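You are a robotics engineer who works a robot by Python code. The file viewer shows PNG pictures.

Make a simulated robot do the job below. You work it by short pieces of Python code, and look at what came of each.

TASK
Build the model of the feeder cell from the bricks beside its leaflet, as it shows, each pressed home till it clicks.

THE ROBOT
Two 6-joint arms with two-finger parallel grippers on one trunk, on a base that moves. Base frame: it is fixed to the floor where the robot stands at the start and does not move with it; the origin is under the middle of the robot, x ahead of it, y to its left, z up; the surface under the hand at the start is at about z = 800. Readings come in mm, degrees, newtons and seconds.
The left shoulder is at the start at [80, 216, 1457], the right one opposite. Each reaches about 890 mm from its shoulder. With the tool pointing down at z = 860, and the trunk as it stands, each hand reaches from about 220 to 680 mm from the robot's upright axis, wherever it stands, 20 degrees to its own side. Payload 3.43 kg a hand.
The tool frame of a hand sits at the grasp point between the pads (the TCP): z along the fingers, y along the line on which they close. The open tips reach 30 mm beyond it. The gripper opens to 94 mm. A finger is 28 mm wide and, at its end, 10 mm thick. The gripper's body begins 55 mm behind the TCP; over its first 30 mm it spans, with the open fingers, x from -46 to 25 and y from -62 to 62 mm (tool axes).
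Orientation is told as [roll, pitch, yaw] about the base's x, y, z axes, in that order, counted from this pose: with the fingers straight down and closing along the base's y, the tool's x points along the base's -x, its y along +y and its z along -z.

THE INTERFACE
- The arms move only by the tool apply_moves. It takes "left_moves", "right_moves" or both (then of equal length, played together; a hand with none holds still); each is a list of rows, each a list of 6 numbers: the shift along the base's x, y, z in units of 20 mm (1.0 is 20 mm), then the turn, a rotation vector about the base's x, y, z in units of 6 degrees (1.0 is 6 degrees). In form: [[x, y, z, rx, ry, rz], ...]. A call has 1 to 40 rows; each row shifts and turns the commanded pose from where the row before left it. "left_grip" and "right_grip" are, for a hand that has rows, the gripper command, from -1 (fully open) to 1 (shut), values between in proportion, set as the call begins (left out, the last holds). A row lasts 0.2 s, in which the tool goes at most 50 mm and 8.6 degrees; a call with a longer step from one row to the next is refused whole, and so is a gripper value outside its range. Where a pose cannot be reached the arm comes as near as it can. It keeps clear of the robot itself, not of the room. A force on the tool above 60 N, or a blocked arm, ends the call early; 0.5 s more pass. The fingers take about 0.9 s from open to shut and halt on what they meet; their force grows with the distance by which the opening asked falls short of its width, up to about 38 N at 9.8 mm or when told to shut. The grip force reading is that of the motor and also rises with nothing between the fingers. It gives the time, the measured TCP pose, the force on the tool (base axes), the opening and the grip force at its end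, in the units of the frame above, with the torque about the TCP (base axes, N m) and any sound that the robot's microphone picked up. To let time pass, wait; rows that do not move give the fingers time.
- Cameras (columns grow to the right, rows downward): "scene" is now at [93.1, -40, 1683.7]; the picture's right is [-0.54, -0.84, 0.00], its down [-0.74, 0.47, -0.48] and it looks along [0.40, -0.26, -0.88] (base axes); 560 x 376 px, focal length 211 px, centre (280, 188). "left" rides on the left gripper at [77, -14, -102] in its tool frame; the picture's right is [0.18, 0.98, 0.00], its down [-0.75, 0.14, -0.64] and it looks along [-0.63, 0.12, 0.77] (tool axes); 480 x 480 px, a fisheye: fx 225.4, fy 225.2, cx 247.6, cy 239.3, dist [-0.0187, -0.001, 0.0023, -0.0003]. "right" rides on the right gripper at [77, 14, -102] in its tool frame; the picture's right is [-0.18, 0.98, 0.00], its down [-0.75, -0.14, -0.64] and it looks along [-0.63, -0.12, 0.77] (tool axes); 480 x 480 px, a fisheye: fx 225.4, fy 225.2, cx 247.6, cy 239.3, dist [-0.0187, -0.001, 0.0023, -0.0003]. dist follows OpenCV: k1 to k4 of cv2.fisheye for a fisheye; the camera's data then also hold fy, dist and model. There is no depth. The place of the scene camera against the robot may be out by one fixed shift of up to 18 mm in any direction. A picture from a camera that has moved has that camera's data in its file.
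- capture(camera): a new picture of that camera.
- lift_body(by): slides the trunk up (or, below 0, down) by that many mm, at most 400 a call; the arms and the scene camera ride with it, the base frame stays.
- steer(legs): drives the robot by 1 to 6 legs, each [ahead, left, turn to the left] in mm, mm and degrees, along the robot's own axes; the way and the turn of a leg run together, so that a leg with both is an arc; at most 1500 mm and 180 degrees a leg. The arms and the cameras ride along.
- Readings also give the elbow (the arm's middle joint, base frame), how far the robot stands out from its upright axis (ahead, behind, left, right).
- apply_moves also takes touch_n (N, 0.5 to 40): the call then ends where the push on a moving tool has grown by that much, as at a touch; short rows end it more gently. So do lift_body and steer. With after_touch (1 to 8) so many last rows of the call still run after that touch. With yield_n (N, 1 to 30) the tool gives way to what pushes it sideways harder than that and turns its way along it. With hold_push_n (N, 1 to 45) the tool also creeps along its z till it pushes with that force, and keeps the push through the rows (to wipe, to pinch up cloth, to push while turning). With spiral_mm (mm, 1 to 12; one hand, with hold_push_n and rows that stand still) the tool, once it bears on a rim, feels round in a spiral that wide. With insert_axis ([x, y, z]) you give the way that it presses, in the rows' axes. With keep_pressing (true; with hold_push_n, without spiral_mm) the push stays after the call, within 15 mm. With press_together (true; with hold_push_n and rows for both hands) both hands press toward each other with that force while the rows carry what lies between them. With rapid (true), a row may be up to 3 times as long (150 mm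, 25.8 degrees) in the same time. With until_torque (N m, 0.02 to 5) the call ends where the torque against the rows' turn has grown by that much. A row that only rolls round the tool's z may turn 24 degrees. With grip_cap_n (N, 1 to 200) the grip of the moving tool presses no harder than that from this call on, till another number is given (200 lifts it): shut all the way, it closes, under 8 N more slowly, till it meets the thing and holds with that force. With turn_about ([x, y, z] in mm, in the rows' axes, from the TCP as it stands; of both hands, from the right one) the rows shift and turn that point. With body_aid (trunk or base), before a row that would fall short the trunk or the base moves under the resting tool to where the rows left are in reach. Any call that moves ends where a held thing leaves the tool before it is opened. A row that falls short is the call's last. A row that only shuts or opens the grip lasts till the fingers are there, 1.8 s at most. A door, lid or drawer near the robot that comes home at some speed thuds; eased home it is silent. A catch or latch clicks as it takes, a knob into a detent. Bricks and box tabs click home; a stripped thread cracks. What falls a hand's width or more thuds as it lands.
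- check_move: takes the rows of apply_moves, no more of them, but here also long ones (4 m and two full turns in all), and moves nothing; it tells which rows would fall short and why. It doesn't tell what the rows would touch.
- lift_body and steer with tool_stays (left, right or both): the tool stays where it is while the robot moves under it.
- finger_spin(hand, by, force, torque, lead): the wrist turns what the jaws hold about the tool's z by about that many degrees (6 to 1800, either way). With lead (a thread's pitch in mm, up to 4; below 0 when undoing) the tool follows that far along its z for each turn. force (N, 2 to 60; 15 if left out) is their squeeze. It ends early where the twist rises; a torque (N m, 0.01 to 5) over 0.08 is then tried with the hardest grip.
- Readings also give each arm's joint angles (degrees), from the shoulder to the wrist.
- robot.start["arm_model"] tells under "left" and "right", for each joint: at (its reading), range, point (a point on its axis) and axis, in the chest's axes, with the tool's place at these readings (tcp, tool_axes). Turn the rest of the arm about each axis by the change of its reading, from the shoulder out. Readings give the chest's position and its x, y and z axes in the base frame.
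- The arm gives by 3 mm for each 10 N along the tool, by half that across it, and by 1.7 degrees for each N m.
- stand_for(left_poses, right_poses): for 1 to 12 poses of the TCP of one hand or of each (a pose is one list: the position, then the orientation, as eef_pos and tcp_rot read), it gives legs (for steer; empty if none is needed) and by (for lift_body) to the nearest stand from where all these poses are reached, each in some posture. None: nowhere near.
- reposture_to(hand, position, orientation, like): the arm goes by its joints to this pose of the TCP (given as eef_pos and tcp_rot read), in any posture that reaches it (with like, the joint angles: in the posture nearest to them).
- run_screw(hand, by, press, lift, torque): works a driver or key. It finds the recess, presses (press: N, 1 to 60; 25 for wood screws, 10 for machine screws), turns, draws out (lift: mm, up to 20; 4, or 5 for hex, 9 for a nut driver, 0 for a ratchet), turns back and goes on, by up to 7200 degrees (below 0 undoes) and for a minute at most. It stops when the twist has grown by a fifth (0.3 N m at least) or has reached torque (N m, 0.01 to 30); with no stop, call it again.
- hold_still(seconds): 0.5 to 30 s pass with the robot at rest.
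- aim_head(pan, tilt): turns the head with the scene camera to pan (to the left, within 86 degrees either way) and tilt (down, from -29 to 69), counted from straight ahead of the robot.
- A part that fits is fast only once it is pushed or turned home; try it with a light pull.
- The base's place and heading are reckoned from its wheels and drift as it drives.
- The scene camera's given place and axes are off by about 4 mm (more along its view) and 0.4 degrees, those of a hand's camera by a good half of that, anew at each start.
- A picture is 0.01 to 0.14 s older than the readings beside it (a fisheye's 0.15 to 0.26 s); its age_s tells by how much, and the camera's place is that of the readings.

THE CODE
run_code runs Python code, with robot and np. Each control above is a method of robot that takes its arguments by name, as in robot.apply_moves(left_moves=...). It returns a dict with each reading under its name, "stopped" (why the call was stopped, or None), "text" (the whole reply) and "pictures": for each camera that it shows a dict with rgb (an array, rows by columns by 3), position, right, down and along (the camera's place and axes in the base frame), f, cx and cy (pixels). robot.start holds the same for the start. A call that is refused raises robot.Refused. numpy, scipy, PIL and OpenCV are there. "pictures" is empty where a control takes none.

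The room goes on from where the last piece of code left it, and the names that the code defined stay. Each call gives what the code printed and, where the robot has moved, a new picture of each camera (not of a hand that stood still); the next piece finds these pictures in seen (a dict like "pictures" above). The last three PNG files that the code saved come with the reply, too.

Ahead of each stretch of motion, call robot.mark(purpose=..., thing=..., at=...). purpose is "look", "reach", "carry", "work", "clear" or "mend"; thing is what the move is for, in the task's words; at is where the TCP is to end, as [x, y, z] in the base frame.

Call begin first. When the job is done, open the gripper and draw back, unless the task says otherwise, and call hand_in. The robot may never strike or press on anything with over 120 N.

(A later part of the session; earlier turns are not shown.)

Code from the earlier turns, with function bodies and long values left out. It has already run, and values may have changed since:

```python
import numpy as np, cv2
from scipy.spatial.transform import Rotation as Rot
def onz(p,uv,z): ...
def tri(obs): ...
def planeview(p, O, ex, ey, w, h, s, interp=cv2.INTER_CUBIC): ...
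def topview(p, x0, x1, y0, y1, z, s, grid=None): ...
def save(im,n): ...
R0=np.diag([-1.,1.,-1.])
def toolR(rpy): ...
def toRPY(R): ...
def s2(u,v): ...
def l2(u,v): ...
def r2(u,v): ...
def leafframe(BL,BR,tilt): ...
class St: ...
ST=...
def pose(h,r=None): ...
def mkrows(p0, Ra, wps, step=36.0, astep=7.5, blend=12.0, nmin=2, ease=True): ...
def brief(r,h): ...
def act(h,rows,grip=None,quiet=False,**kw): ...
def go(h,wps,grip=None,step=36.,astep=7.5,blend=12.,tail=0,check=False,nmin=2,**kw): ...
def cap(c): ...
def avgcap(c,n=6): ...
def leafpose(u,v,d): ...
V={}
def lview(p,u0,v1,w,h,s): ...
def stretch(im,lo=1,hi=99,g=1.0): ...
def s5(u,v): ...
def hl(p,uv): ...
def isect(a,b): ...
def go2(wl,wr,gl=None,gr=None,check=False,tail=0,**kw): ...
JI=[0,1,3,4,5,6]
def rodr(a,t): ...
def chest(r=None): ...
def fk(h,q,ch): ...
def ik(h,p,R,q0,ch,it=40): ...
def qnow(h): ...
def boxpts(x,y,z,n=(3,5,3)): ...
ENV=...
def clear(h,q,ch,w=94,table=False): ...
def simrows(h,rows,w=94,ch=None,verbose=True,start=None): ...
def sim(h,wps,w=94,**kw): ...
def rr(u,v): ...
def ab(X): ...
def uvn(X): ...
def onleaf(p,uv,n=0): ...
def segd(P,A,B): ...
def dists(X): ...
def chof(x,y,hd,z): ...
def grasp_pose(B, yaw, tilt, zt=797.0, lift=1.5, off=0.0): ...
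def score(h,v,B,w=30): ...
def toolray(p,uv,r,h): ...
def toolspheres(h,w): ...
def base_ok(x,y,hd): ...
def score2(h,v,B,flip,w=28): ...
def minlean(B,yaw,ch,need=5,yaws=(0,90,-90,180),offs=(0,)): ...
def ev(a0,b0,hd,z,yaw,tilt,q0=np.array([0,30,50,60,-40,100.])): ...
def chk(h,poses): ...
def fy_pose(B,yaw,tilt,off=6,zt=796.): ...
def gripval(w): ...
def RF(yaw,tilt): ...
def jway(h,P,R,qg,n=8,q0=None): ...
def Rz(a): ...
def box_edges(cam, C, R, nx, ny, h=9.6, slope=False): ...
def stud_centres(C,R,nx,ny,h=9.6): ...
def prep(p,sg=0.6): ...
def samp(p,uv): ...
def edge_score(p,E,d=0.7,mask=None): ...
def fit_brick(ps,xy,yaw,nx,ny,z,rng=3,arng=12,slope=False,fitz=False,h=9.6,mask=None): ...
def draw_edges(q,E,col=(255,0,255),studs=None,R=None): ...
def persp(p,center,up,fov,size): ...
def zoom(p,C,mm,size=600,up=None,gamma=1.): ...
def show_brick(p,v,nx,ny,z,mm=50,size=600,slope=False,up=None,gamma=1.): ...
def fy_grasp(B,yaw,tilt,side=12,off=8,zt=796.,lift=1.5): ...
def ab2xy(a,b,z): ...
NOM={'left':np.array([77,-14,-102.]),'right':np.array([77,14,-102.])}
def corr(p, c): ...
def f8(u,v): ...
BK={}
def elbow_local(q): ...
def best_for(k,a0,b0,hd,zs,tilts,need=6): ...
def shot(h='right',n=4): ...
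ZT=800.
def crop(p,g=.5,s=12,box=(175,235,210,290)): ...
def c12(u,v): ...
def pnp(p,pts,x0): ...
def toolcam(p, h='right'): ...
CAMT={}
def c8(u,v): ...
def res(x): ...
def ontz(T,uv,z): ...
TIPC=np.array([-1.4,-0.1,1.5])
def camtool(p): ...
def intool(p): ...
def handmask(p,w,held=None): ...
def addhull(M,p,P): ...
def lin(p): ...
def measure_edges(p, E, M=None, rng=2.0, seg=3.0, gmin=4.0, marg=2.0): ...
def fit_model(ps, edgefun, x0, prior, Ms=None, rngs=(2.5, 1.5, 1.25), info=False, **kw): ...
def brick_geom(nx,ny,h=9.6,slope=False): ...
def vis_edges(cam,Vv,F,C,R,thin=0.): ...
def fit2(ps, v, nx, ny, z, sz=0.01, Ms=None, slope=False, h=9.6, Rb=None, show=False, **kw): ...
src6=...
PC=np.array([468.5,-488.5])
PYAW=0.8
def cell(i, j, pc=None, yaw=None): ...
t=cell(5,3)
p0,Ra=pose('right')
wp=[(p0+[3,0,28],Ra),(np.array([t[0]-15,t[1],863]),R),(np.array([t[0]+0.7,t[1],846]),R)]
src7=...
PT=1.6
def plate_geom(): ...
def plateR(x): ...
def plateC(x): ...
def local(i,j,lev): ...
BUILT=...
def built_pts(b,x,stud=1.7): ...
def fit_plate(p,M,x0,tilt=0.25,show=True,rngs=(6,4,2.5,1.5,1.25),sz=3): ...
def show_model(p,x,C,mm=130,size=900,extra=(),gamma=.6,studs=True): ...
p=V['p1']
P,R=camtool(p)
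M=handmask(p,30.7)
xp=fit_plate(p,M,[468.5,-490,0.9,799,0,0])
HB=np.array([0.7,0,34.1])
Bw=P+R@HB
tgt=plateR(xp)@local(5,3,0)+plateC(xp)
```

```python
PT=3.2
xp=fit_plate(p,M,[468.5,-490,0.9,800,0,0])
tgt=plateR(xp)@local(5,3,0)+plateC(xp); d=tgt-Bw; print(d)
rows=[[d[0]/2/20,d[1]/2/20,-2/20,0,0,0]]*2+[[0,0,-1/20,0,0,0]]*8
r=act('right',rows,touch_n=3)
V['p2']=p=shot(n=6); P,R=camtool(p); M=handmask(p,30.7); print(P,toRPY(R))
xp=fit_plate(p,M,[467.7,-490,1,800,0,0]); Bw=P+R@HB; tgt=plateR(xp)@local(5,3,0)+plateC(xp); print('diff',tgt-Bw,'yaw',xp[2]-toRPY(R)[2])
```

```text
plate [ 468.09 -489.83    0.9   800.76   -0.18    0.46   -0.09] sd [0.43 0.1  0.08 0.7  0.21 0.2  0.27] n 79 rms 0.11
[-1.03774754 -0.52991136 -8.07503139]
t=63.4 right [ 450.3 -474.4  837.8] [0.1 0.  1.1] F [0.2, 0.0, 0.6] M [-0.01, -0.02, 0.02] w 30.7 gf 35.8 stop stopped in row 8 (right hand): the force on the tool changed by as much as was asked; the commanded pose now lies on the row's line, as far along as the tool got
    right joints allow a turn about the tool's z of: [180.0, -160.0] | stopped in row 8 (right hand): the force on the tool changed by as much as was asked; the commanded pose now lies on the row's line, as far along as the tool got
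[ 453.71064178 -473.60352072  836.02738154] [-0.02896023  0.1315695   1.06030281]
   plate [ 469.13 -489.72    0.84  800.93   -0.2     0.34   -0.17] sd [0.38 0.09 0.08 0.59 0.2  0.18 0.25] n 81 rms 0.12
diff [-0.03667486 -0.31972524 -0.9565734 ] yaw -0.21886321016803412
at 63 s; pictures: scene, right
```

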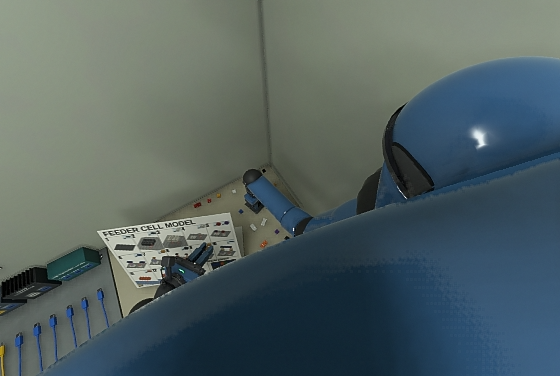

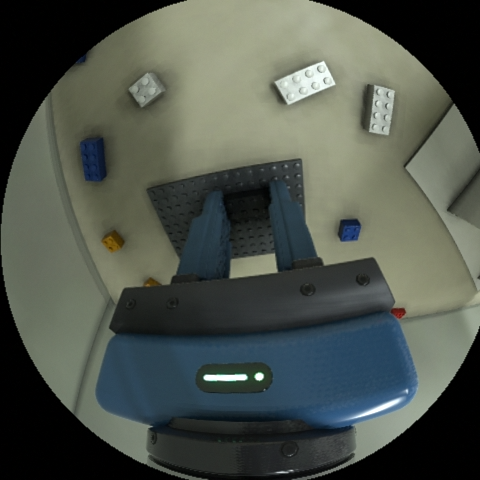

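```python
robot.mark(purpose='work',thing='first black 2x4 brick',at=[451,-474,836])
r=act('right',[[0.]*6]*4,hold_push_n=22); print(r['text'])
def check(tag,ij,HB,w,x0=None,dyaw=0):
    V[tag]=p=shot(n=6); P,R=camtool(p); M=handmask(p,w)
    x=fit_plate(p,M,XP if x0 is None else x0); Bw=P+R@HB; tgt=plateR(x)@local(*ij)+plateC(x); print('diff',np.round(tgt-Bw,2),'yaw %.2f'%(x[2]-toRPY(R)[2]+dyaw),'tool',np.round(P,1),np.round(toRPY(R),2)); return p,x
XP=np.array([468.5,-489.8,0.9,800.8,0,0])
p,x=check('p3',(5,3,0),HB,30.7)
save(np.vstack([crop(V['p2'],.4),crop(V['p3'],.4)]),'a.png')
```

```text
t=64.6 right [ 450.8 -473.9  836.2] [ 0.  -0.1  1.1] F [-4.4, -0.1, 19.5] M [0.03, 0.15, 0.07] w 30.7 gf 35.4 stop None
    right joints allow a turn about the tool's z of: [180.0, -160.0]
time: 64.6
left_eef_pos: [376.8, -177.5, 1040.7]
left_tcp_rot: [-0.6, 60.4, 107.5]
left_force: [-0.3, -0.6, 0.5]
left_mean force: [0.19, 0.4, -0.02]
left_moment: [0.0, 0.04, 0.02]
left_gripper_width: 14.9
left_grasp_force: 24.6
left_joint angles: [9.4, -34.2, 0.0, 126.0, 57.1, -69.3, 104.5]
left_elbow: [8.4, 29.3, 1168.0]
right_eef_pos: [450.8, -473.9, 836.2]
right_tcp_rot: [0.0, -0.1, 1.1]
right_force: [-4.4, -0.1, 19.5]
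right_mean force: [-3.57, -0.63, 16.72]
right_moment: [0.03, 0.15, 0.07]
right_gripper_width: 30.7
right_grasp_force: 35.4
right_joint angles: [-6.5, 9.7, 0.0, 69.2, -0.1, -78.9, -11.0]
right_elbow: [155.9, -424.7, 1137.7]
right joints allow a turn about the tool's z of: [180.0, -160.0]
trunk travel left (down, up): [-820.0, 20.0]
robot x, y, heading: [42.2, -175.1, -16.5]
stands out: [526.0, 399.0, 378.0, 328.0]
chest position: [38.6, -173.9, 1488.1]
chest axes: [[0.9592, -0.2828, 0.0024], [0.2828, 0.9592, -0.0004], [-0.0021, 0.0011, 1.0]]
head pan, tilt: [-32.4, 61.3]
   plate [ 467.39 -488.97    1.22  799.8    -0.17    0.51   -0.17] sd [0.38 0.09 0.08 0.59 0.2  0.19 0.25] n 81 rms 0.11
diff [-0.45 -0.09  0.59] yaw 0.02 tool [ 452.2 -473.2  833.4] [-0.06  0.08  1.2 ]
at 65 s; pictures: scene, a.png
```

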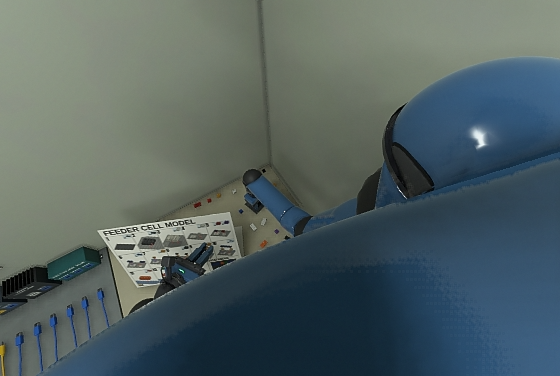

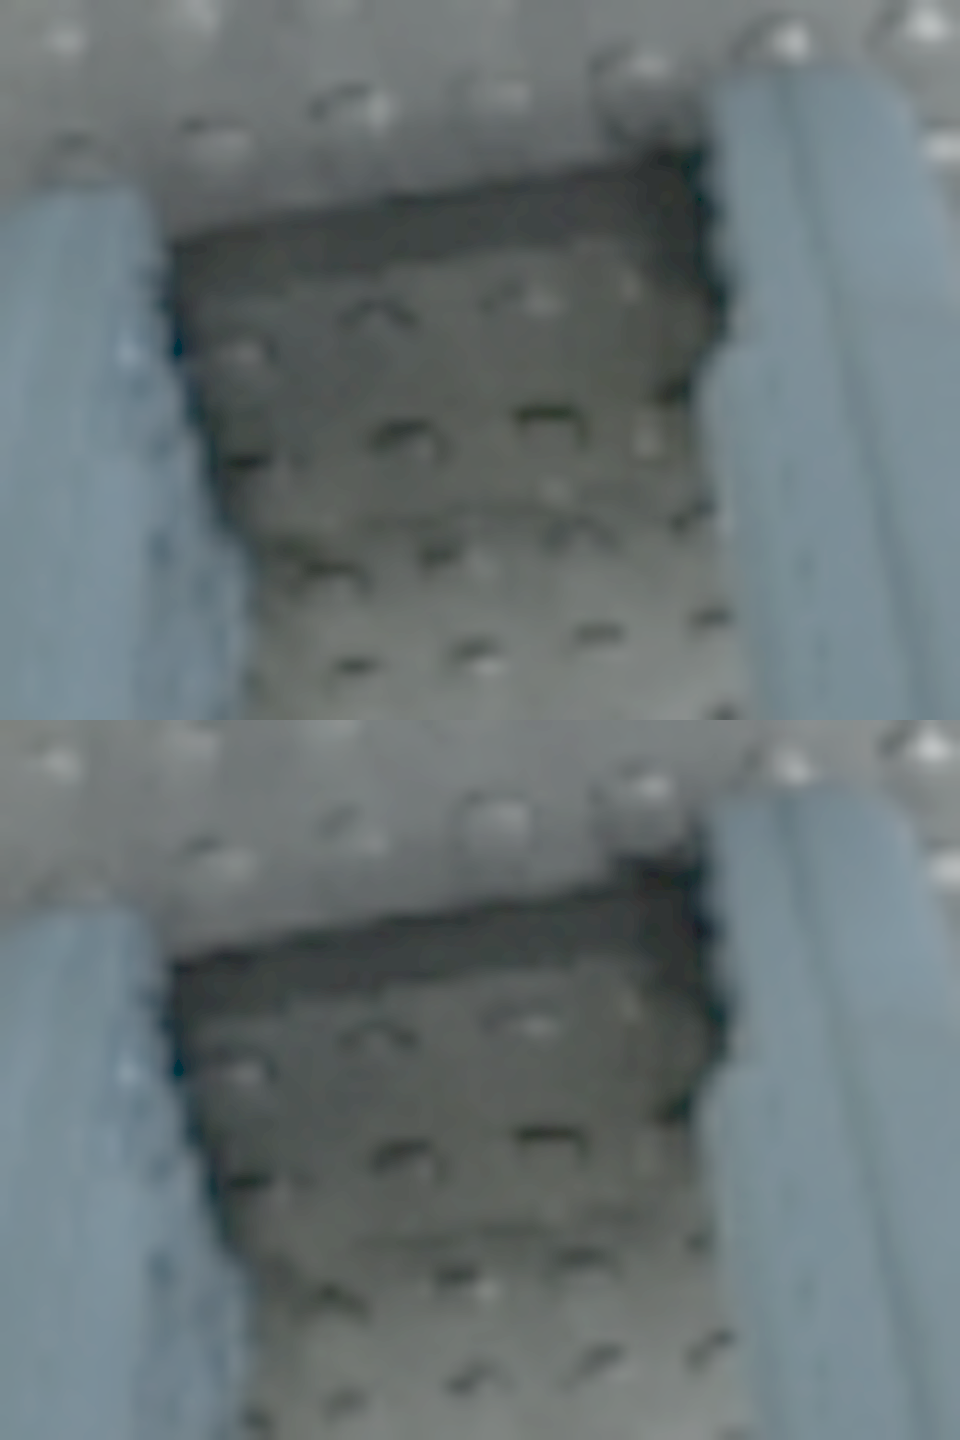

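```python
r=act('right',[[0.]*6]*5,hold_push_n=34); print(r['right_mean force'],r['chest axes'][0],[k for k in r.keys() if not k.startswith(('left','right'))])
p,x=check('p4',(5,3,0),HB,30.7)
save(np.vstack([crop(V['p3'],.4),crop(V['p4'],.4)]),'a.png')
```

```text
t=65.7 right [ 450.8 -473.9  835.8] [-0.2 -0.1  1.1] F [-6.6, 1.1, 34.7] M [-0.02, 0.27, 0.05] w 30.7 gf 35.4 stop None
    right joints allow a turn about the tool's z of: [180.0, -160.0] | heard: click
[-6.68, -0.35, 31.57] [0.9592, -0.2827, 0.0037] ['stopped', 'text', 'time', 'trunk travel left (down, up)', 'robot x, y, heading', 'stands out', 'chest position', 'chest axes', 'head pan, tilt', 'heard', 'pictures']
   plate [ 467.56 -488.95    1.21  799.61   -0.17    0.5    -0.09] sd [0.36 0.09 0.08 0.56 0.2  0.18 0.24] n 81 rms 0.12
diff [-0.35 -0.08  0.78] yaw 0.04 tool [ 452.3 -473.1  833. ] [-0.13  0.    1.17]
at 66 s; pictures: scene, a.png
```

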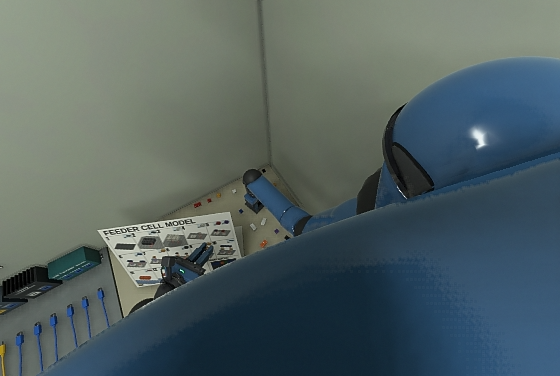

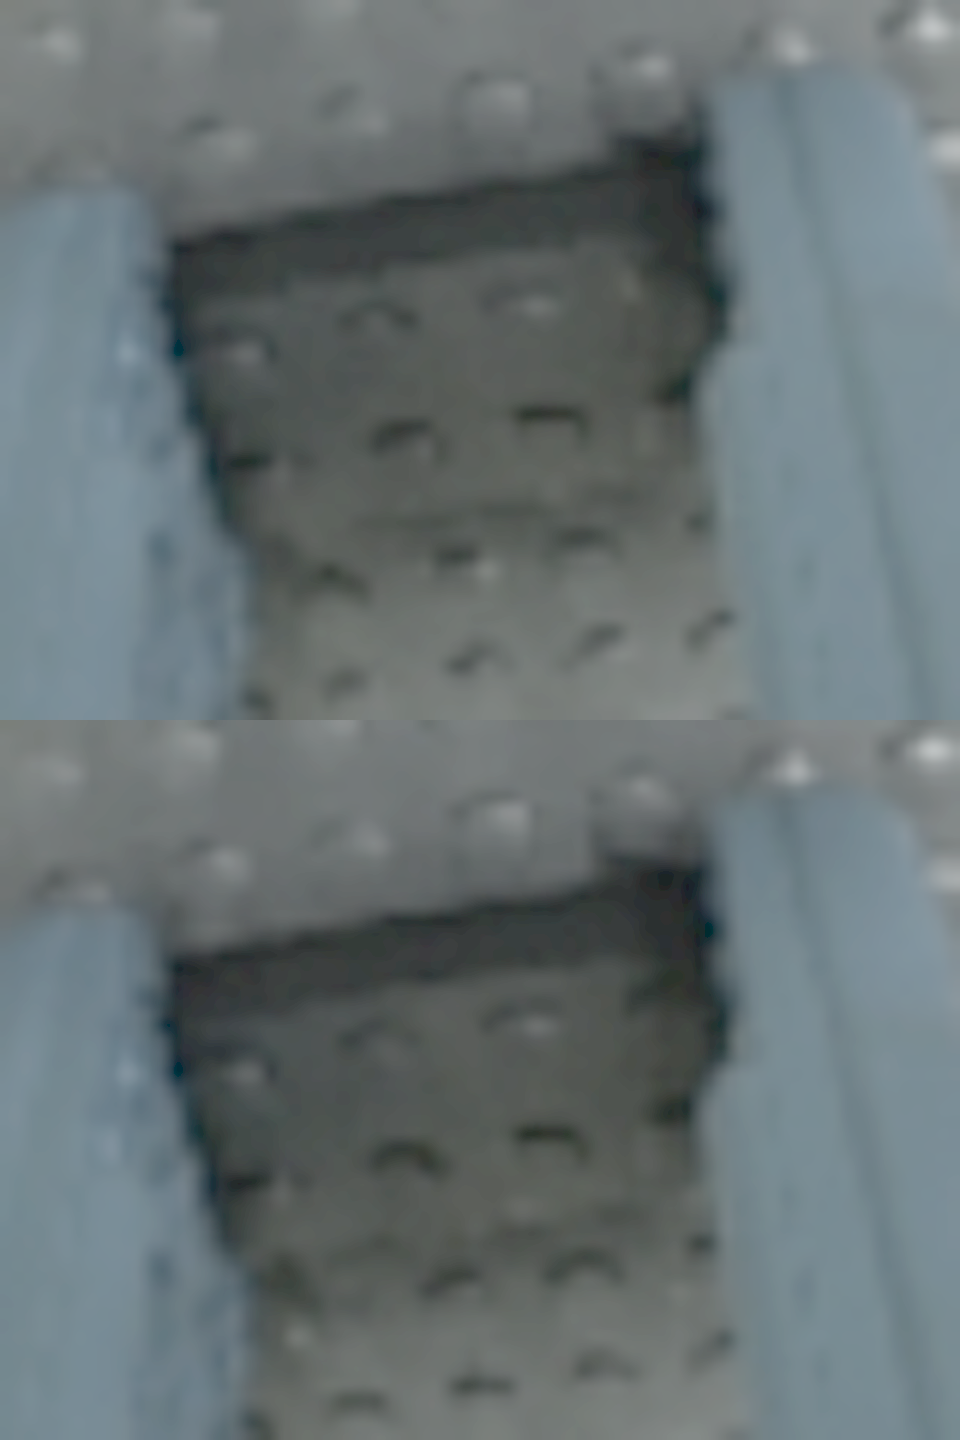

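```python
r=robot.hold_still(seconds=0.5); ST.last=r; brief(r,'right'); print(r.get('right_mean force'),r['chest axes'][0])
```

```text
t=66.2 right [ 450.9 -473.9  835.8] [-0.2 -0.1  1.1] F [-6.0, 0.2, 33.5] M [0.04, 0.27, -0.02] w 30.7 gf 35.2 stop None
[-6.59, 0.14, 33.6] [0.9592, -0.2828, 0.0036]
at 66 s; pictures: scene
```

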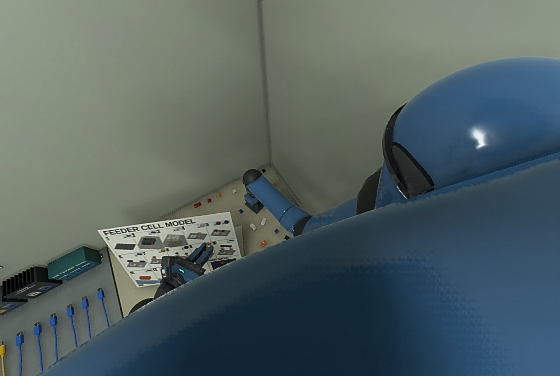

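```python
r=act('right',[[0.]*6]*5,hold_push_n=1); print(r['right_mean force'],r['chest axes'][0])
r=act('right',[[0,0,1.5/20,0,0,0],[0.]*6,[0.]*6]); print(r.get('right_mean force'),r['chest axes'][0])
HB=np.array([1.05,0.05,33.3])
p,x=check('p5',(5,3,0),HB,30.7)
def rel_loose(p,names=('whiteA','whiteB','blueA')):
    M=handmask(p,31)
    for k in names:
        b=BK[k]; v=fit_brick(p,b['v'][:2],b['v'][2],b['nx'],b['ny'],797,rng=3,arng=0); print(k,end=''); fit2(p,v,b['nx'],b['ny'],797,5,M,show=True)
rel_loose(V['p4']); rel_loose(V['p5'])
```

```text
t=67.5 right [ 450.4 -474.3  836.1] [-0.1 -0.1  1. ] F [0.0, 0.7, 0.4] M [-0.04, 0.02, -0.03] w 30.7 gf 35.9 stop None
    right joints allow a turn about the tool's z of: [180.0, -160.0]
[-1.37, 0.01, 6.49] [0.9592, -0.2827, -0.0002]
t=68.1 right [ 452.  -475.6  837.4] [0. 0. 1.] F [0.0, 0.2, -0.6] M [0.01, 0.0, -0.02] w 30.7 gf 35.0 stop None
    right joints allow a turn about the tool's z of: [180.0, -160.0]
[0.24, 0.35, -0.02] [0.9592, -0.2828, -0.0002]
   plate [ 468.05 -490.18    1.06  801.27   -0.07    0.61   -0.05] sd [0.34 0.09 0.08 0.54 0.18 0.18 0.23] n 81 rms 0.12
diff [ 0.08 -0.12 -0.18] yaw -0.01 tool [ 452.8 -474.4  834.9] [0.06 0.13 1.07]
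whiteA   fit [ 394.5  -377.46   -8.26  793.9    -0.52] sd [0.58 2.98 0.36 5.15 0.62] n 14 rms 0.20
whiteB   fit [ 375.82 -427.39  111.45  794.63   -0.14] sd [0.04 0.21 0.18 0.83 0.11] n 30 rms 0.11
blueA   fit [ 391.84 -579.17  -19.32  796.45   -0.06] sd [0.2  1.1  0.41 1.25 0.15] n 39 rms 0.09
whiteA   fit [ 394.03 -379.71   -8.23  797.4     0.05] sd [0.19 0.77 0.24 1.35 0.21] n 34 rms 0.09
whiteB   fit [ 376.87 -428.05  111.37  794.92   -0.13] sd [0.04 0.21 0.19 0.84 0.11] n 30 rms 0.10
blueA   fit [ 392.72 -579.87  -19.84  797.13   -0.06] sd [0.19 1.04 0.37 1.21 0.14] n 39 rms 0.08
at 68 s; pictures: scene, left
```

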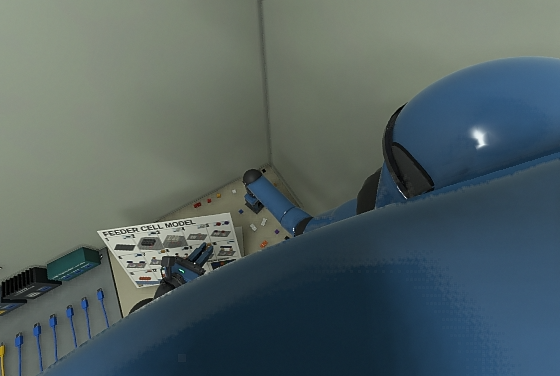

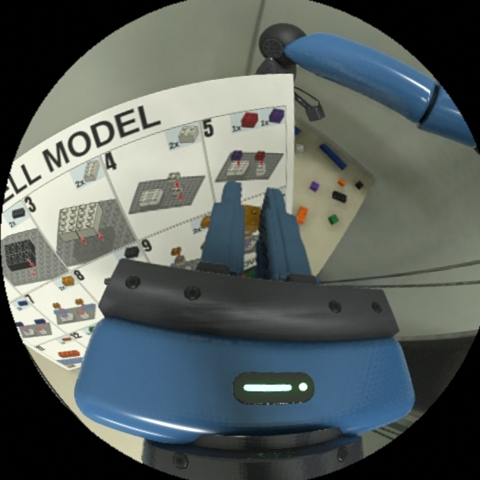

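```python
def fkr(r,h='right'):
    ch=chest(r); u,s,vt=np.linalg.svd(ch[1]); ch=(ch[0],u@vt); q=np.array(r[h+'_joint angles'])[JI]
    return fk(h,q,ch)
D=[([3.5,-15.1,95.3,0.3,-80.5,-34.9],[42.8,-175.7,1487.6],[[0.9592,-0.2828,-0.0001],[0.2828,0.9592,0.0],[0.0001,0.0,1.0]],[3.0,-386.6,1131.4],[290.1,-488.9,833.5],[0.4,0,14.9]),
([-6.5,9.7,69.2,-0.1,-78.9,-11.0],[38.6,-173.9,1488.1],[[0.9592,-0.2828,0.0024],[0.2828,0.9592,-0.0004],[-0.0021,0.0011,1.0]],[155.9,-424.7,1137.7],[450.8,-473.9,836.2],[0,-0.1,1.1]),
([49.6,16.3,98.2,0,-114.5,-49.6],[0.4,-0.1,1457.4],[[1,0,-0.0002],[0,1,0.0002],[0.0002,-0.0002,1]],[168.9,-322.4,1120.1],[366.0,-551.9,1010.9],[0,0,0.1])]
for q,c,A,el,tp,rp in D:
    p_,R_2,pts,_=fk('right',q,(np.array(c),np.array(A).T)); print(np.round(p_-tp,2),np.round(pts[3]-el,2),np.round(toRPY(R_2)-rp,2))
r=ST.last; p_,R_2,pts,_=fkr(r); print(np.round(p_-r['right_eef_pos'],2),np.round(pts[3]-r['right_elbow'],2),np.round(toRPY(R_2)-r['right_tcp_rot'],2),np.round(p_-camtool(V['p5'])[0],2),r['right_joint angles'])
```

```text
[ 0.72  0.69 -0.72] [ 0.17  1.6  -3.1 ] [0.   0.08 0.02]
[ 0.78  0.21 -0.06] [-4.87  4.28  0.16] [-0.17 -0.01 -0.01]
[0.28 0.07 2.13] [0.11 2.33 0.  ] [ 0.01  0.01 -0.11]
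[-0.72  0.38 -0.76] [ 1.4   0.33 -2.32] [0.01 0.11 0.07] [-1.53 -0.79  1.73] [-6.5, 9.2, 0.0, 70.2, 0.0, -79.5, -11.0]
at 68 s; pictures: none, as the robot has not moved
```

```python
src8 = r'''
def pose(h,r=None):
    r=r or ST.last; p,R,_,_=fkr(r,h); R=Rot.from_matrix(R).as_matrix()
    return p,R
def act(h,rows,grip=None,quiet=False,**kw):
    a={h+'_moves':rows}
    if grip is not None: a[h+'_grip']=float(grip)
    r=robot.apply_moves(**a,**kw); ST.last=r; ST.log.append((h,rows,kw,{k:v for k,v in r.items() if k!='pictures'}))
    if not quiet:
        p,R=pose(h); print('t=%.1f'%r['time'],'fk',np.round(p,1),np.round(toRPY(R),1),'rd',np.round(np.array(r[h+'_eef_pos'])-p,1),'F',r.get(h+'_mean force',r[h+'_force']),r[h+'_force'][2],'w',r[h+'_gripper_width'],'gf',r[h+'_grasp_force'],'HEARD %s'%r['heard'] if r.get('heard') else '',(r['stopped'] or '')[:150])
    return r
_shot0=globals().get('_shot0') or shot
def shot(h='right',n=4):
    p=_shot0(h,n)
    if h=='right':
        P,R=pose(h); p['position']=P+R@(NOM['right']-TIPC); p['right'],p['down'],p['along']=CAMT['right'][1]@R.T; p['w']=ST.last['right_gripper_width']
    return p
def fvec(yaw): return np.array([np.cos(np.radians(yaw)),np.sin(np.radians(yaw)),0])
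def wrap(a,m=360.): return (a+m/2)%m-m/2
def see_brick(name,p,rng=3,arng=6,show=True,slope=False):
    b=BK[name]; M=handmask(p,p['w'])
    v=fit_brick(p,b['v'][:2],b['v'][2],b['nx'],b['ny'],ZT,rng=rng,arng=arng,slope=slope) if rng else b['v']
    v=fit2(p,v,b['nx'],b['ny'],ZT,0.01,M,show=show,slope=slope); b['v']=v[:3].copy(); return v[:3]
def gpose(name,yaw0,off=0.,tilt=0.,hz=33.3,side=0.):
    # tool yaw nearest yaw0 that is square to the brick; off: the brick lies that far ahead of the finger tips' middle
    v=BK[name]['v']; yaw=yaw0+wrap(v[2]-yaw0,90.); R=toolR([0,tilt,yaw])
    tip=np.array([v[0],v[1],ZT+hz-30+14*abs(np.sin(np.radians(tilt)))])-off*fvec(yaw)+side*fvec(yaw+90)
    return tip-30*R[:,2],R
def relrows(P,R,n=None,step=8.,astep=5.,tail=1,h='right'):
    p0,Ra=pose(h); return mkrows(p0,Ra,[(P,R)],step=step,astep=astep,nmin=n or 2)+[[0.]*6]*tail
def runpath(wp,w,grip=None,pre=0,need=4,blend=8,step=32,tail=2,h='right',**kw):
    p0,Ra=pose(h); rows=[[0.]*6]*pre+mkrows(p0,Ra,wp,step,7.8,blend)+[[0.]*6]*tail
    m,e,_=simrows(h,rows,w); t=robot.check_move(**{h+'_moves':rows})['text']
    if m<need or 'every row' not in t: raise RuntimeError('not run: %s %s'%(m,t))
    return act(h,rows,grip,**kw)
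'''
open('h8.py','w').write(src8); exec(src8)
ZT=798.8; ENV['zt']=ZT
BUILT.append(('blackA',5,3,0,4,2,90,False))
for k,vv in dict(whiteA=(393.5,-379.5,-8.2),whiteB=(376.3,-427.8,111.4),w2A=(361.5,-519,19),blueA=(392.3,-579.8,-19.8),blackB=(243,-440.5,7.8),beam=(279.8,-551.2,-26.8),k2A=(198.7,-506,-28.1),orange=(307,-355.5,89.3),green=(243.5,-379.5,50.1)).items(): BK[k]['v']=np.array(vv)+[-1,0,0]
robot.mark(purpose='clear',thing='first black 2x4 brick',at=[451,-474,860])
act('right',[[0,0,-1.2/20,0,0,0],[0.]*6]); act('right',[[0.]*6]*2,grip=gripval(42))
P,R=gpose('blackB',-82,off=7.5); p0,Ra=pose('right')
robot.mark(purpose='reach',thing='second black 2x4 brick',at=list(P))
runpath([(p0+[0,0,26],Ra),(P+[12,0,32],R),(P+[0,0,20],R)],42)
V['k1']=p=shot(); v=see_brick('blackB',p)
save(show_brick(p,v,4,2,ZT,70,700,gamma=.6),'a.png')
```

```text
t=68.6 fk [ 451.8 -475.6  835.8] [-0.1  0.   1. ] rd [0.2 1.1 0.4] F [-0.4, 0.4, -0.2] -0.2 w 30.7 gf 35.6  
t=69.6 fk [ 452.2 -475.8  835.8] [-0.1 -0.1  1. ] rd [-0.1  1.3  0.3] F [-0.12, 0.35, 0.08] -0.5 w 41.5 gf 0.1  
clearance [('upper-right', (54, 13)), ('fore-right', (60, 13)), ('cam-leaf', (85, 8)), ('fore-leaf', (90, 0))] ikerr 0.0 q [ -8. -25. 106.   0. -81.  74.] n 17
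t=73.1 fk [ 240.4 -432.1  851.9] [  0.    0.1 -82.4] rd [ 0.2  1.  -0.9] F [-0.27, 0.42, -0.01] 1.0 w 41.5 gf 0.1  
   fit [ 241.15 -443.04    8.06  798.8    -0.11] sd [0.06 0.06 0.32 0.01 0.05] n 35 rms 0.14
at 73 s; pictures: scene, right, a.png
```

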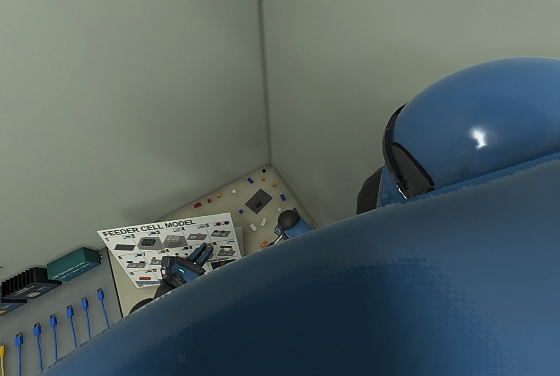

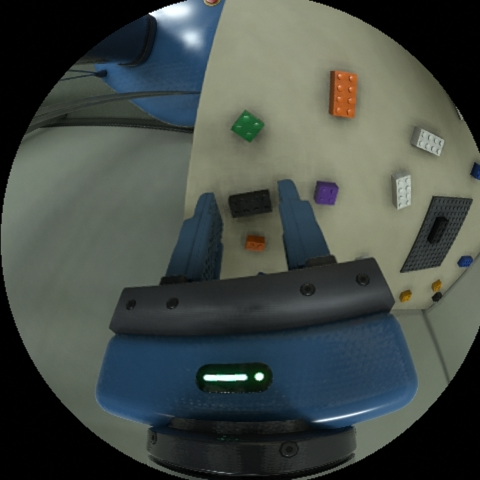

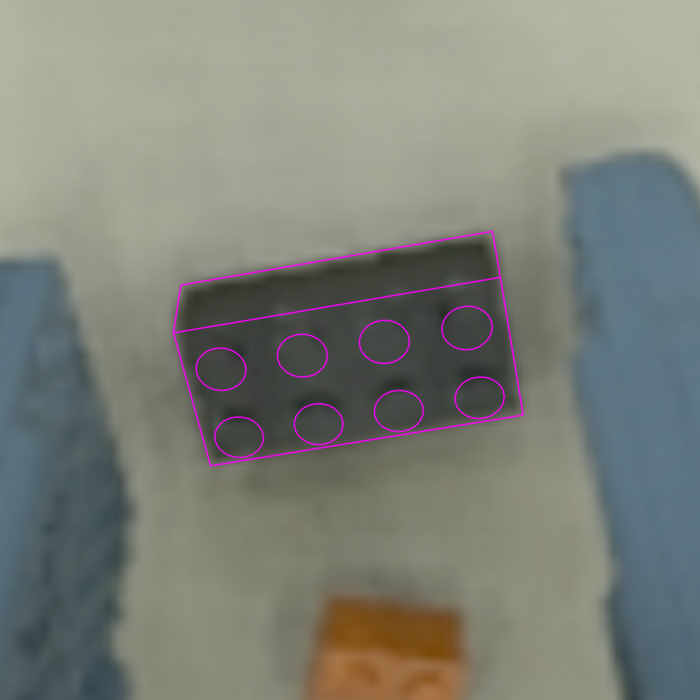

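```python
src9 = r'''
def held_from(name,p):
    # brick pose in the tool frame from its fitted place on the table
    P,R=camtool(p); v=BK[name]['v']; return R.T@(np.array([v[0],v[1],ZT])-P),R.T@Rz(v[2])
def grab(name,yaw0,off=0.,tilt=0.,hz=33.3,side=0.,slope=False,tol=1.3,close=True,touch=None):
    P,R=gpose(name,yaw0,off,tilt,hz,side)
    kw={} if touch is None else dict(touch_n=touch)
    r=act('right',relrows(P,R,step=9,tail=2),**kw)
    if r['stopped']: return None
    p=V[name+'_pre']=shot(); see_brick(name,p,rng=0,slope=slope); hb,hR=held_from(name,p)
    ye=wrap(BK[name]['v'][2]-toRPY(camtool(p)[1])[2],90.); print('   brick in tool',np.round(hb,2),'yaw off %.2f'%ye)
    if abs(ye)>tol or not close: return None
    return shut(name,slope)
def shut(name,slope=False):
    r=act('right',[[0.]*6],grip=1,grip_cap_n=6)
    p=V[name+'_held']=shot(n=6); b=BK[name]; P,R=camtool(p)
    v=b['v'].copy(); y=R[:,1]; v[:2]-=y[:2]*((np.array([v[0],v[1],ZT+5])-P)@y); b['v']=v
    see_brick(name,p,rng=0,slope=slope); hb,hR=held_from(name,p); print('   held',np.round(hb,2),'yaw off %.2f'%wrap(b['v'][2]-toRPY(R)[2],90.))
    hb[1]=0.05
    ST.held=dict(name=name,hb=hb,R=hR,nx=b['nx'],ny=b['ny'],slope=slope)
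    save(show_brick(p,b['v'],b['nx'],b['ny'],ZT,60 if b['nx']<6 else 110,600,gamma=.6,slope=slope),'g.png')
    return ST.held
'''
open('h9.py','w').write(src9); exec(src9)
grab('blackB',-82,off=7.5)
```

```text
t=74.6 fk [ 239.3 -435.1  831.3] [ -0.2   0.1 -81.9] rd [0.2 0.9 1.4] F [-0.38, -0.27, 0.04] 0.3 w 41.5 gf 0.1  
   fit [ 240.48 -442.57    8.02  798.8    -0.23] sd [0.07 0.05 0.29 0.01 0.05] n 34 rms 0.11
   brick in tool [-7.61  0.25 32.45] yaw off -0.12
t=77.3 fk [ 240.3 -435.6  831.6] [ -0.1   0.1 -82. ] rd [-0.5  1.2  1. ] F [0.06, 0.08, -0.03] -0.4 w 31.4 gf 7.2  
   fit [ 241.42 -443.53    8.15  798.8    -0.17] sd [4.96 0.71 0.36 0.01 0.08] n 20 rms 0.19
   held [-8.03  0.   32.77] yaw off 0.11
at 77 s; pictures: scene, right, g.png
```

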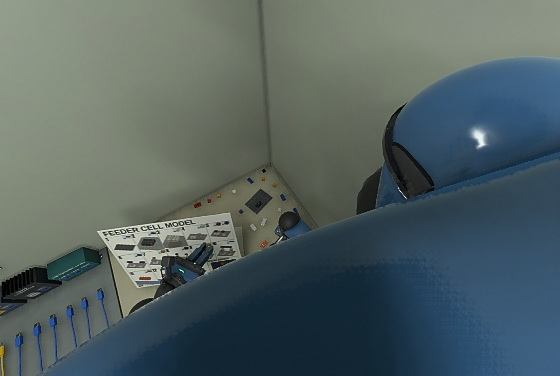

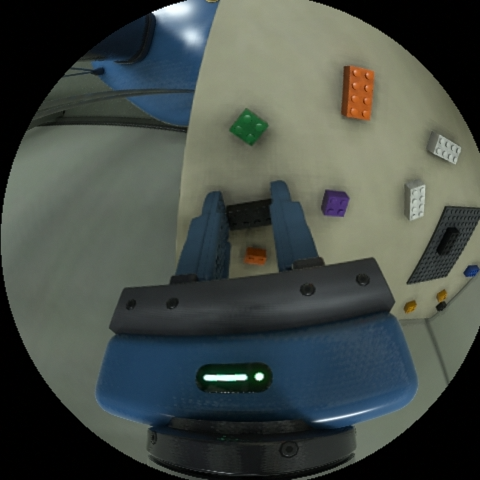

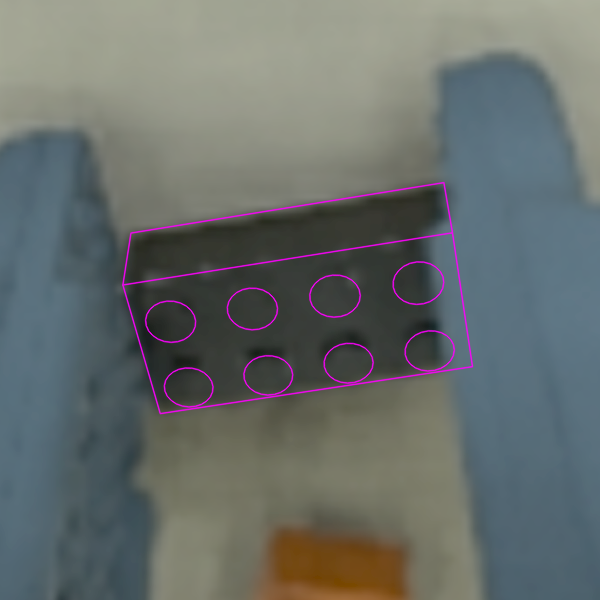

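```python
src10 = r'''
def place_pose(ij,byaw,x=None,dz=0.,d=(0,0)):
    # tool pose that puts the held brick's bottom centre at ij with its length along byaw (on the plate)
    x=XP if x is None else x; H=ST.held
    Rb=Rz(x[2]+byaw); R=Rb@H['R'].T
    T=Rz(x[2])@(local(*ij)+[d[0],d[1],dz])+plateC(x)
    return T-R@H['hb'],R
def look_plate(tag,ij,byaw,show=True,draw=False,rngs=(4,2.5,1.5,1.25),sz=1.0):
    global XP
    p=V[tag]=shot(n=6); P,R=camtool(p); H=ST.held; Bw=P+R@H['hb']; Rb=R@H['R']
    hull=brick_geom(H['nx'],H['ny'],11.3)[0]@H['R'].T+H['hb']
    M=handmask(p,p['w'],held=hull)
    x=fit_plate(p,M,[XP[0],XP[1],XP[2],ZT+3.2,0,0],show=show,rngs=rngs,sz=sz); XP=x.copy(); XP[4:]=0
    tgt=plateR(x)@local(*ij)+plateC(x); d=tgt-Bw; ya=wrap(x[2]+byaw-np.degrees(np.arctan2(Rb[1,0],Rb[0,0])))
    tl=np.degrees(np.cross(Rb[:,2],[0,0,1]))
    print('   to go',np.round(d,2),'yaw %.2f'%ya,'tilt',np.round(tl[:2],2))
    if draw: save(show_model(p,x,Bw+[0,0,3],draw if draw>1 else 110,800,[box_edges(p['position'],Bw,Rb,H['nx'],H['ny'],9.6,H['slope'])],studs=False),'m.png')
    return d,ya,tl,Bw-P
def steprows(d,rv,arm,n):
    # shift d and turn rv (degrees) about the point arm from the TCP, in n rows
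    dd=np.array(d,float)+arm-Rot.from_rotvec(rv,degrees=True).apply(arm)
    return [[float(v) for v in list(dd/20/n)+list(np.array(rv)/6/n)]]*n
def settle(m,above=3.2,touch=3,fix_tilt=True):
    d,ya,tl,arm=m; down=min(d[2]+above,0); n=max(int(np.ceil(np.linalg.norm([d[0],d[1],down])/3)),2)
    rv=[tl[0]*fix_tilt,tl[1]*fix_tilt,ya]
    rows=steprows([d[0],d[1],down],rv,arm,n)+[[0,0,-0.8/20,0,0,0]]*7
    return act('right',rows,touch_n=touch)
def press(f,n=6,**kw):
    if abs(toRPY(pose('right')[1])[1])>2: kw['insert_axis']=[0,0,-1]
    return act('right',[[0.]*6]*n,hold_push_n=f,**kw)
'''
open('h10.py','w').write(src10); exec(src10)
ST.held['hb']=np.array([-7.9,0.05,32.7])
XP=np.array([467.3,-490.5,1.0,ZT+3.2,0,0])
print(np.round(ST.held['R'],2))
P,R=place_pose((5,1,0),90,dz=5.5,d=(-3.5,0)); print(P,toRPY(R)); p0,Ra=pose('right')
robot.mark(purpose='carry',thing='second black 2x4 brick',at=list(place_pose((5,1,0),90)[0]))
runpath([(p0+[2,0,28],Ra),(P+[-12,0,22],R),(P,R)],31,grip=1,grip_cap_n=200,pre=1)
m=look_plate('k2',(5,1,0),90,draw=True)
```

```text
[[ 0.  1.  0.]
 [ 1. -0. -0.]
 [-0.  0. -1.]]
[ 423.69010184 -475.25668481  840.21514055] [-0.06525173  0.10998668  0.89143157]
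clearance [('upper-right', (57, 2)), ('fore-right', (63, 2)), ('fore-leaf', (95, 17)), ('box-right', (96, 0))] ikerr 0.0 q [ -6.   4.  77.  -0. -81. -12.] n 18
t=81.0 fk [ 422.2 -475.   839.8] [-0.1 -0.1  1.1] rd [0.7 0.3 0.2] F [0.08, 0.03, -0.22] 0.0 w 31.3 gf 36.4  
   plate [ 465.7  -490.69    1.22  802.48    0.08    0.14   -0.08] sd [0.5  0.11 0.16 0.55 0.25 0.27 0.25] n 26 rms 0.10
   to go [ 3.22 -0.46 -4.49] yaw 0.03 tilt [0.06 0.19]
at 81 s; pictures: scene, right, m.png
```

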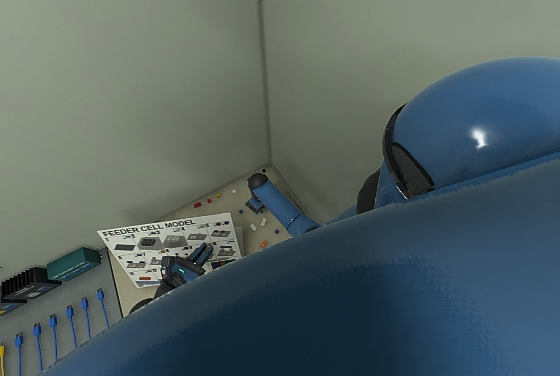

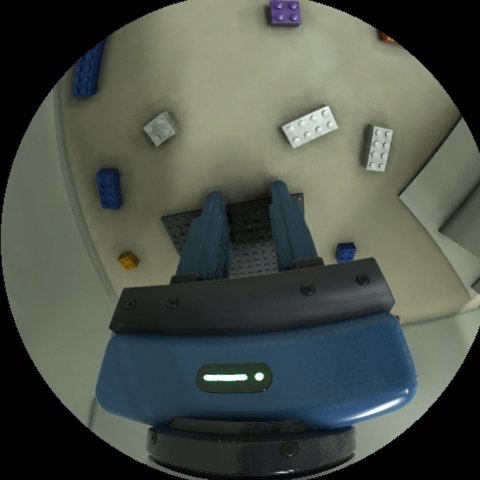

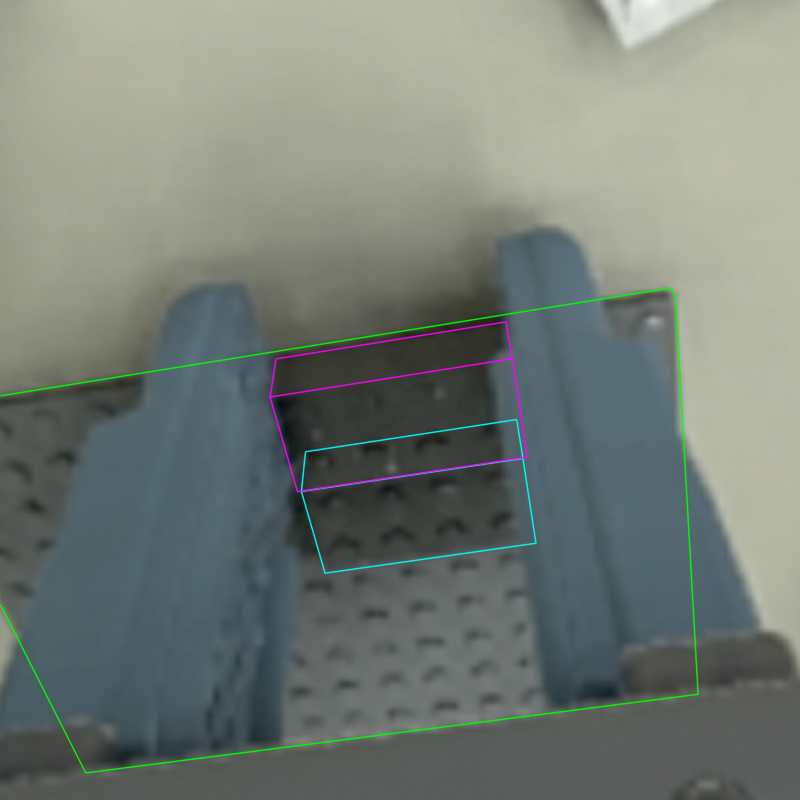

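```python
m[0][0]+=0.3
r=settle(m)
m=look_plate('k3',(5,1,0),90,draw=True)
```

```text
t=83.2 fk [ 426.3 -475.9  835.4] [-0.1 -0.1  1. ] rd [-0.5  1.7  0.9] F [-0.2, -0.4, 0.1] 0.1 w 31.3 gf 35.9  stopped in row 9 (right hand): the force on the tool changed by as much as was asked; the commanded pose now lies on the row's line, as far along as t
   plate [ 466.37 -491.49    0.99  801.91    0.04    0.06   -0.04] sd [0.42 0.11 0.15 0.48 0.24 0.24 0.22] n 37 rms 0.14
   to go [-0.19 -0.26 -0.77] yaw -0.10 tilt [0.06 0.19]
at 83 s; pictures: scene, right, m.png
```

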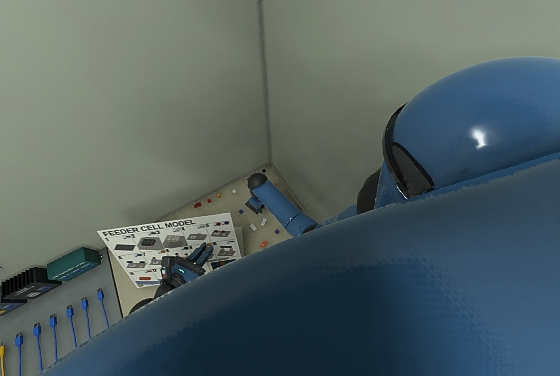

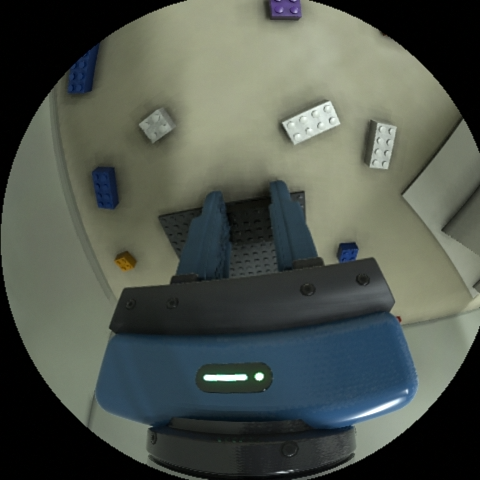

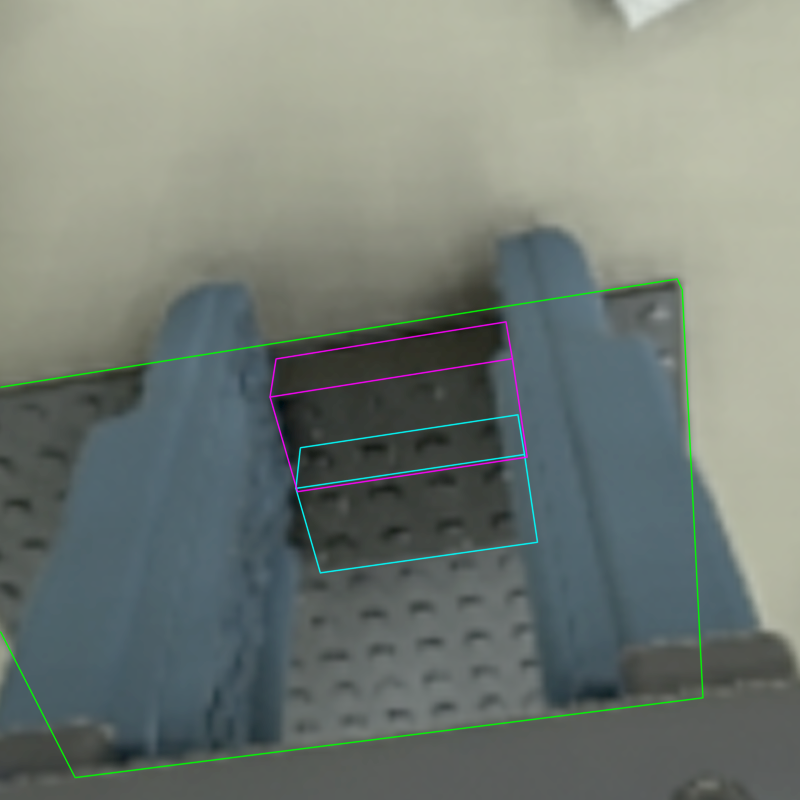

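```python
robot.mark(purpose='work',thing='second black 2x4 brick',at=list(pose('right')[0]-[0,0,1.5]))
r=press(34,6)
m=look_plate('k4',(5,1,0),90)
```

```text
t=84.7 fk [ 426.7 -474.1  836.2] [-0.1 -0.4  1. ] rd [-0.9 -0.6 -2.1] F [-6.39, -1.05, 26.58] 32.9 w 31.3 gf 36.3  
   plate [ 467.04 -489.82    0.89  803.42   -0.      0.08   -0.04] sd [0.47 0.12 0.15 0.53 0.23 0.24 0.23] n 37 rms 0.13
   to go [-0.04 -0.37 -0.1 ] yaw -0.18 tilt [0.07 0.48]
at 85 s; pictures: scene
```

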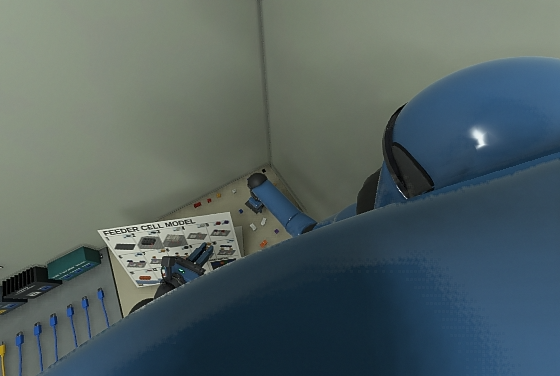

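```python
r=press(42,5); print(r['right_moment'])
m=look_plate('k5',(5,1,0),90)
save(np.vstack([crop(V['k3'],.4,12,(185,245,210,290)),crop(V['k5'],.4,12,(185,245,210,290))]),'a.png')
```

```text
t=85.9 fk [ 426.3 -474.5  834.1] [-0.2 -0.4  0.9] rd [-0.4 -0.1 -0.1] F [-9.14, -1.27, 40.03] 40.6 w 31.3 gf 35.6  
[0.16, 0.03, -0.06]
   plate [ 466.29 -490.28    0.87  801.8     0.      0.     -0.18] sd [0.45 0.12 0.15 0.5  0.23 0.23 0.23] n 37 rms 0.12
   to go [-0.39 -0.33  0.3 ] yaw -0.11 tilt [0.1  0.54]
at 86 s; pictures: scene, a.png
```

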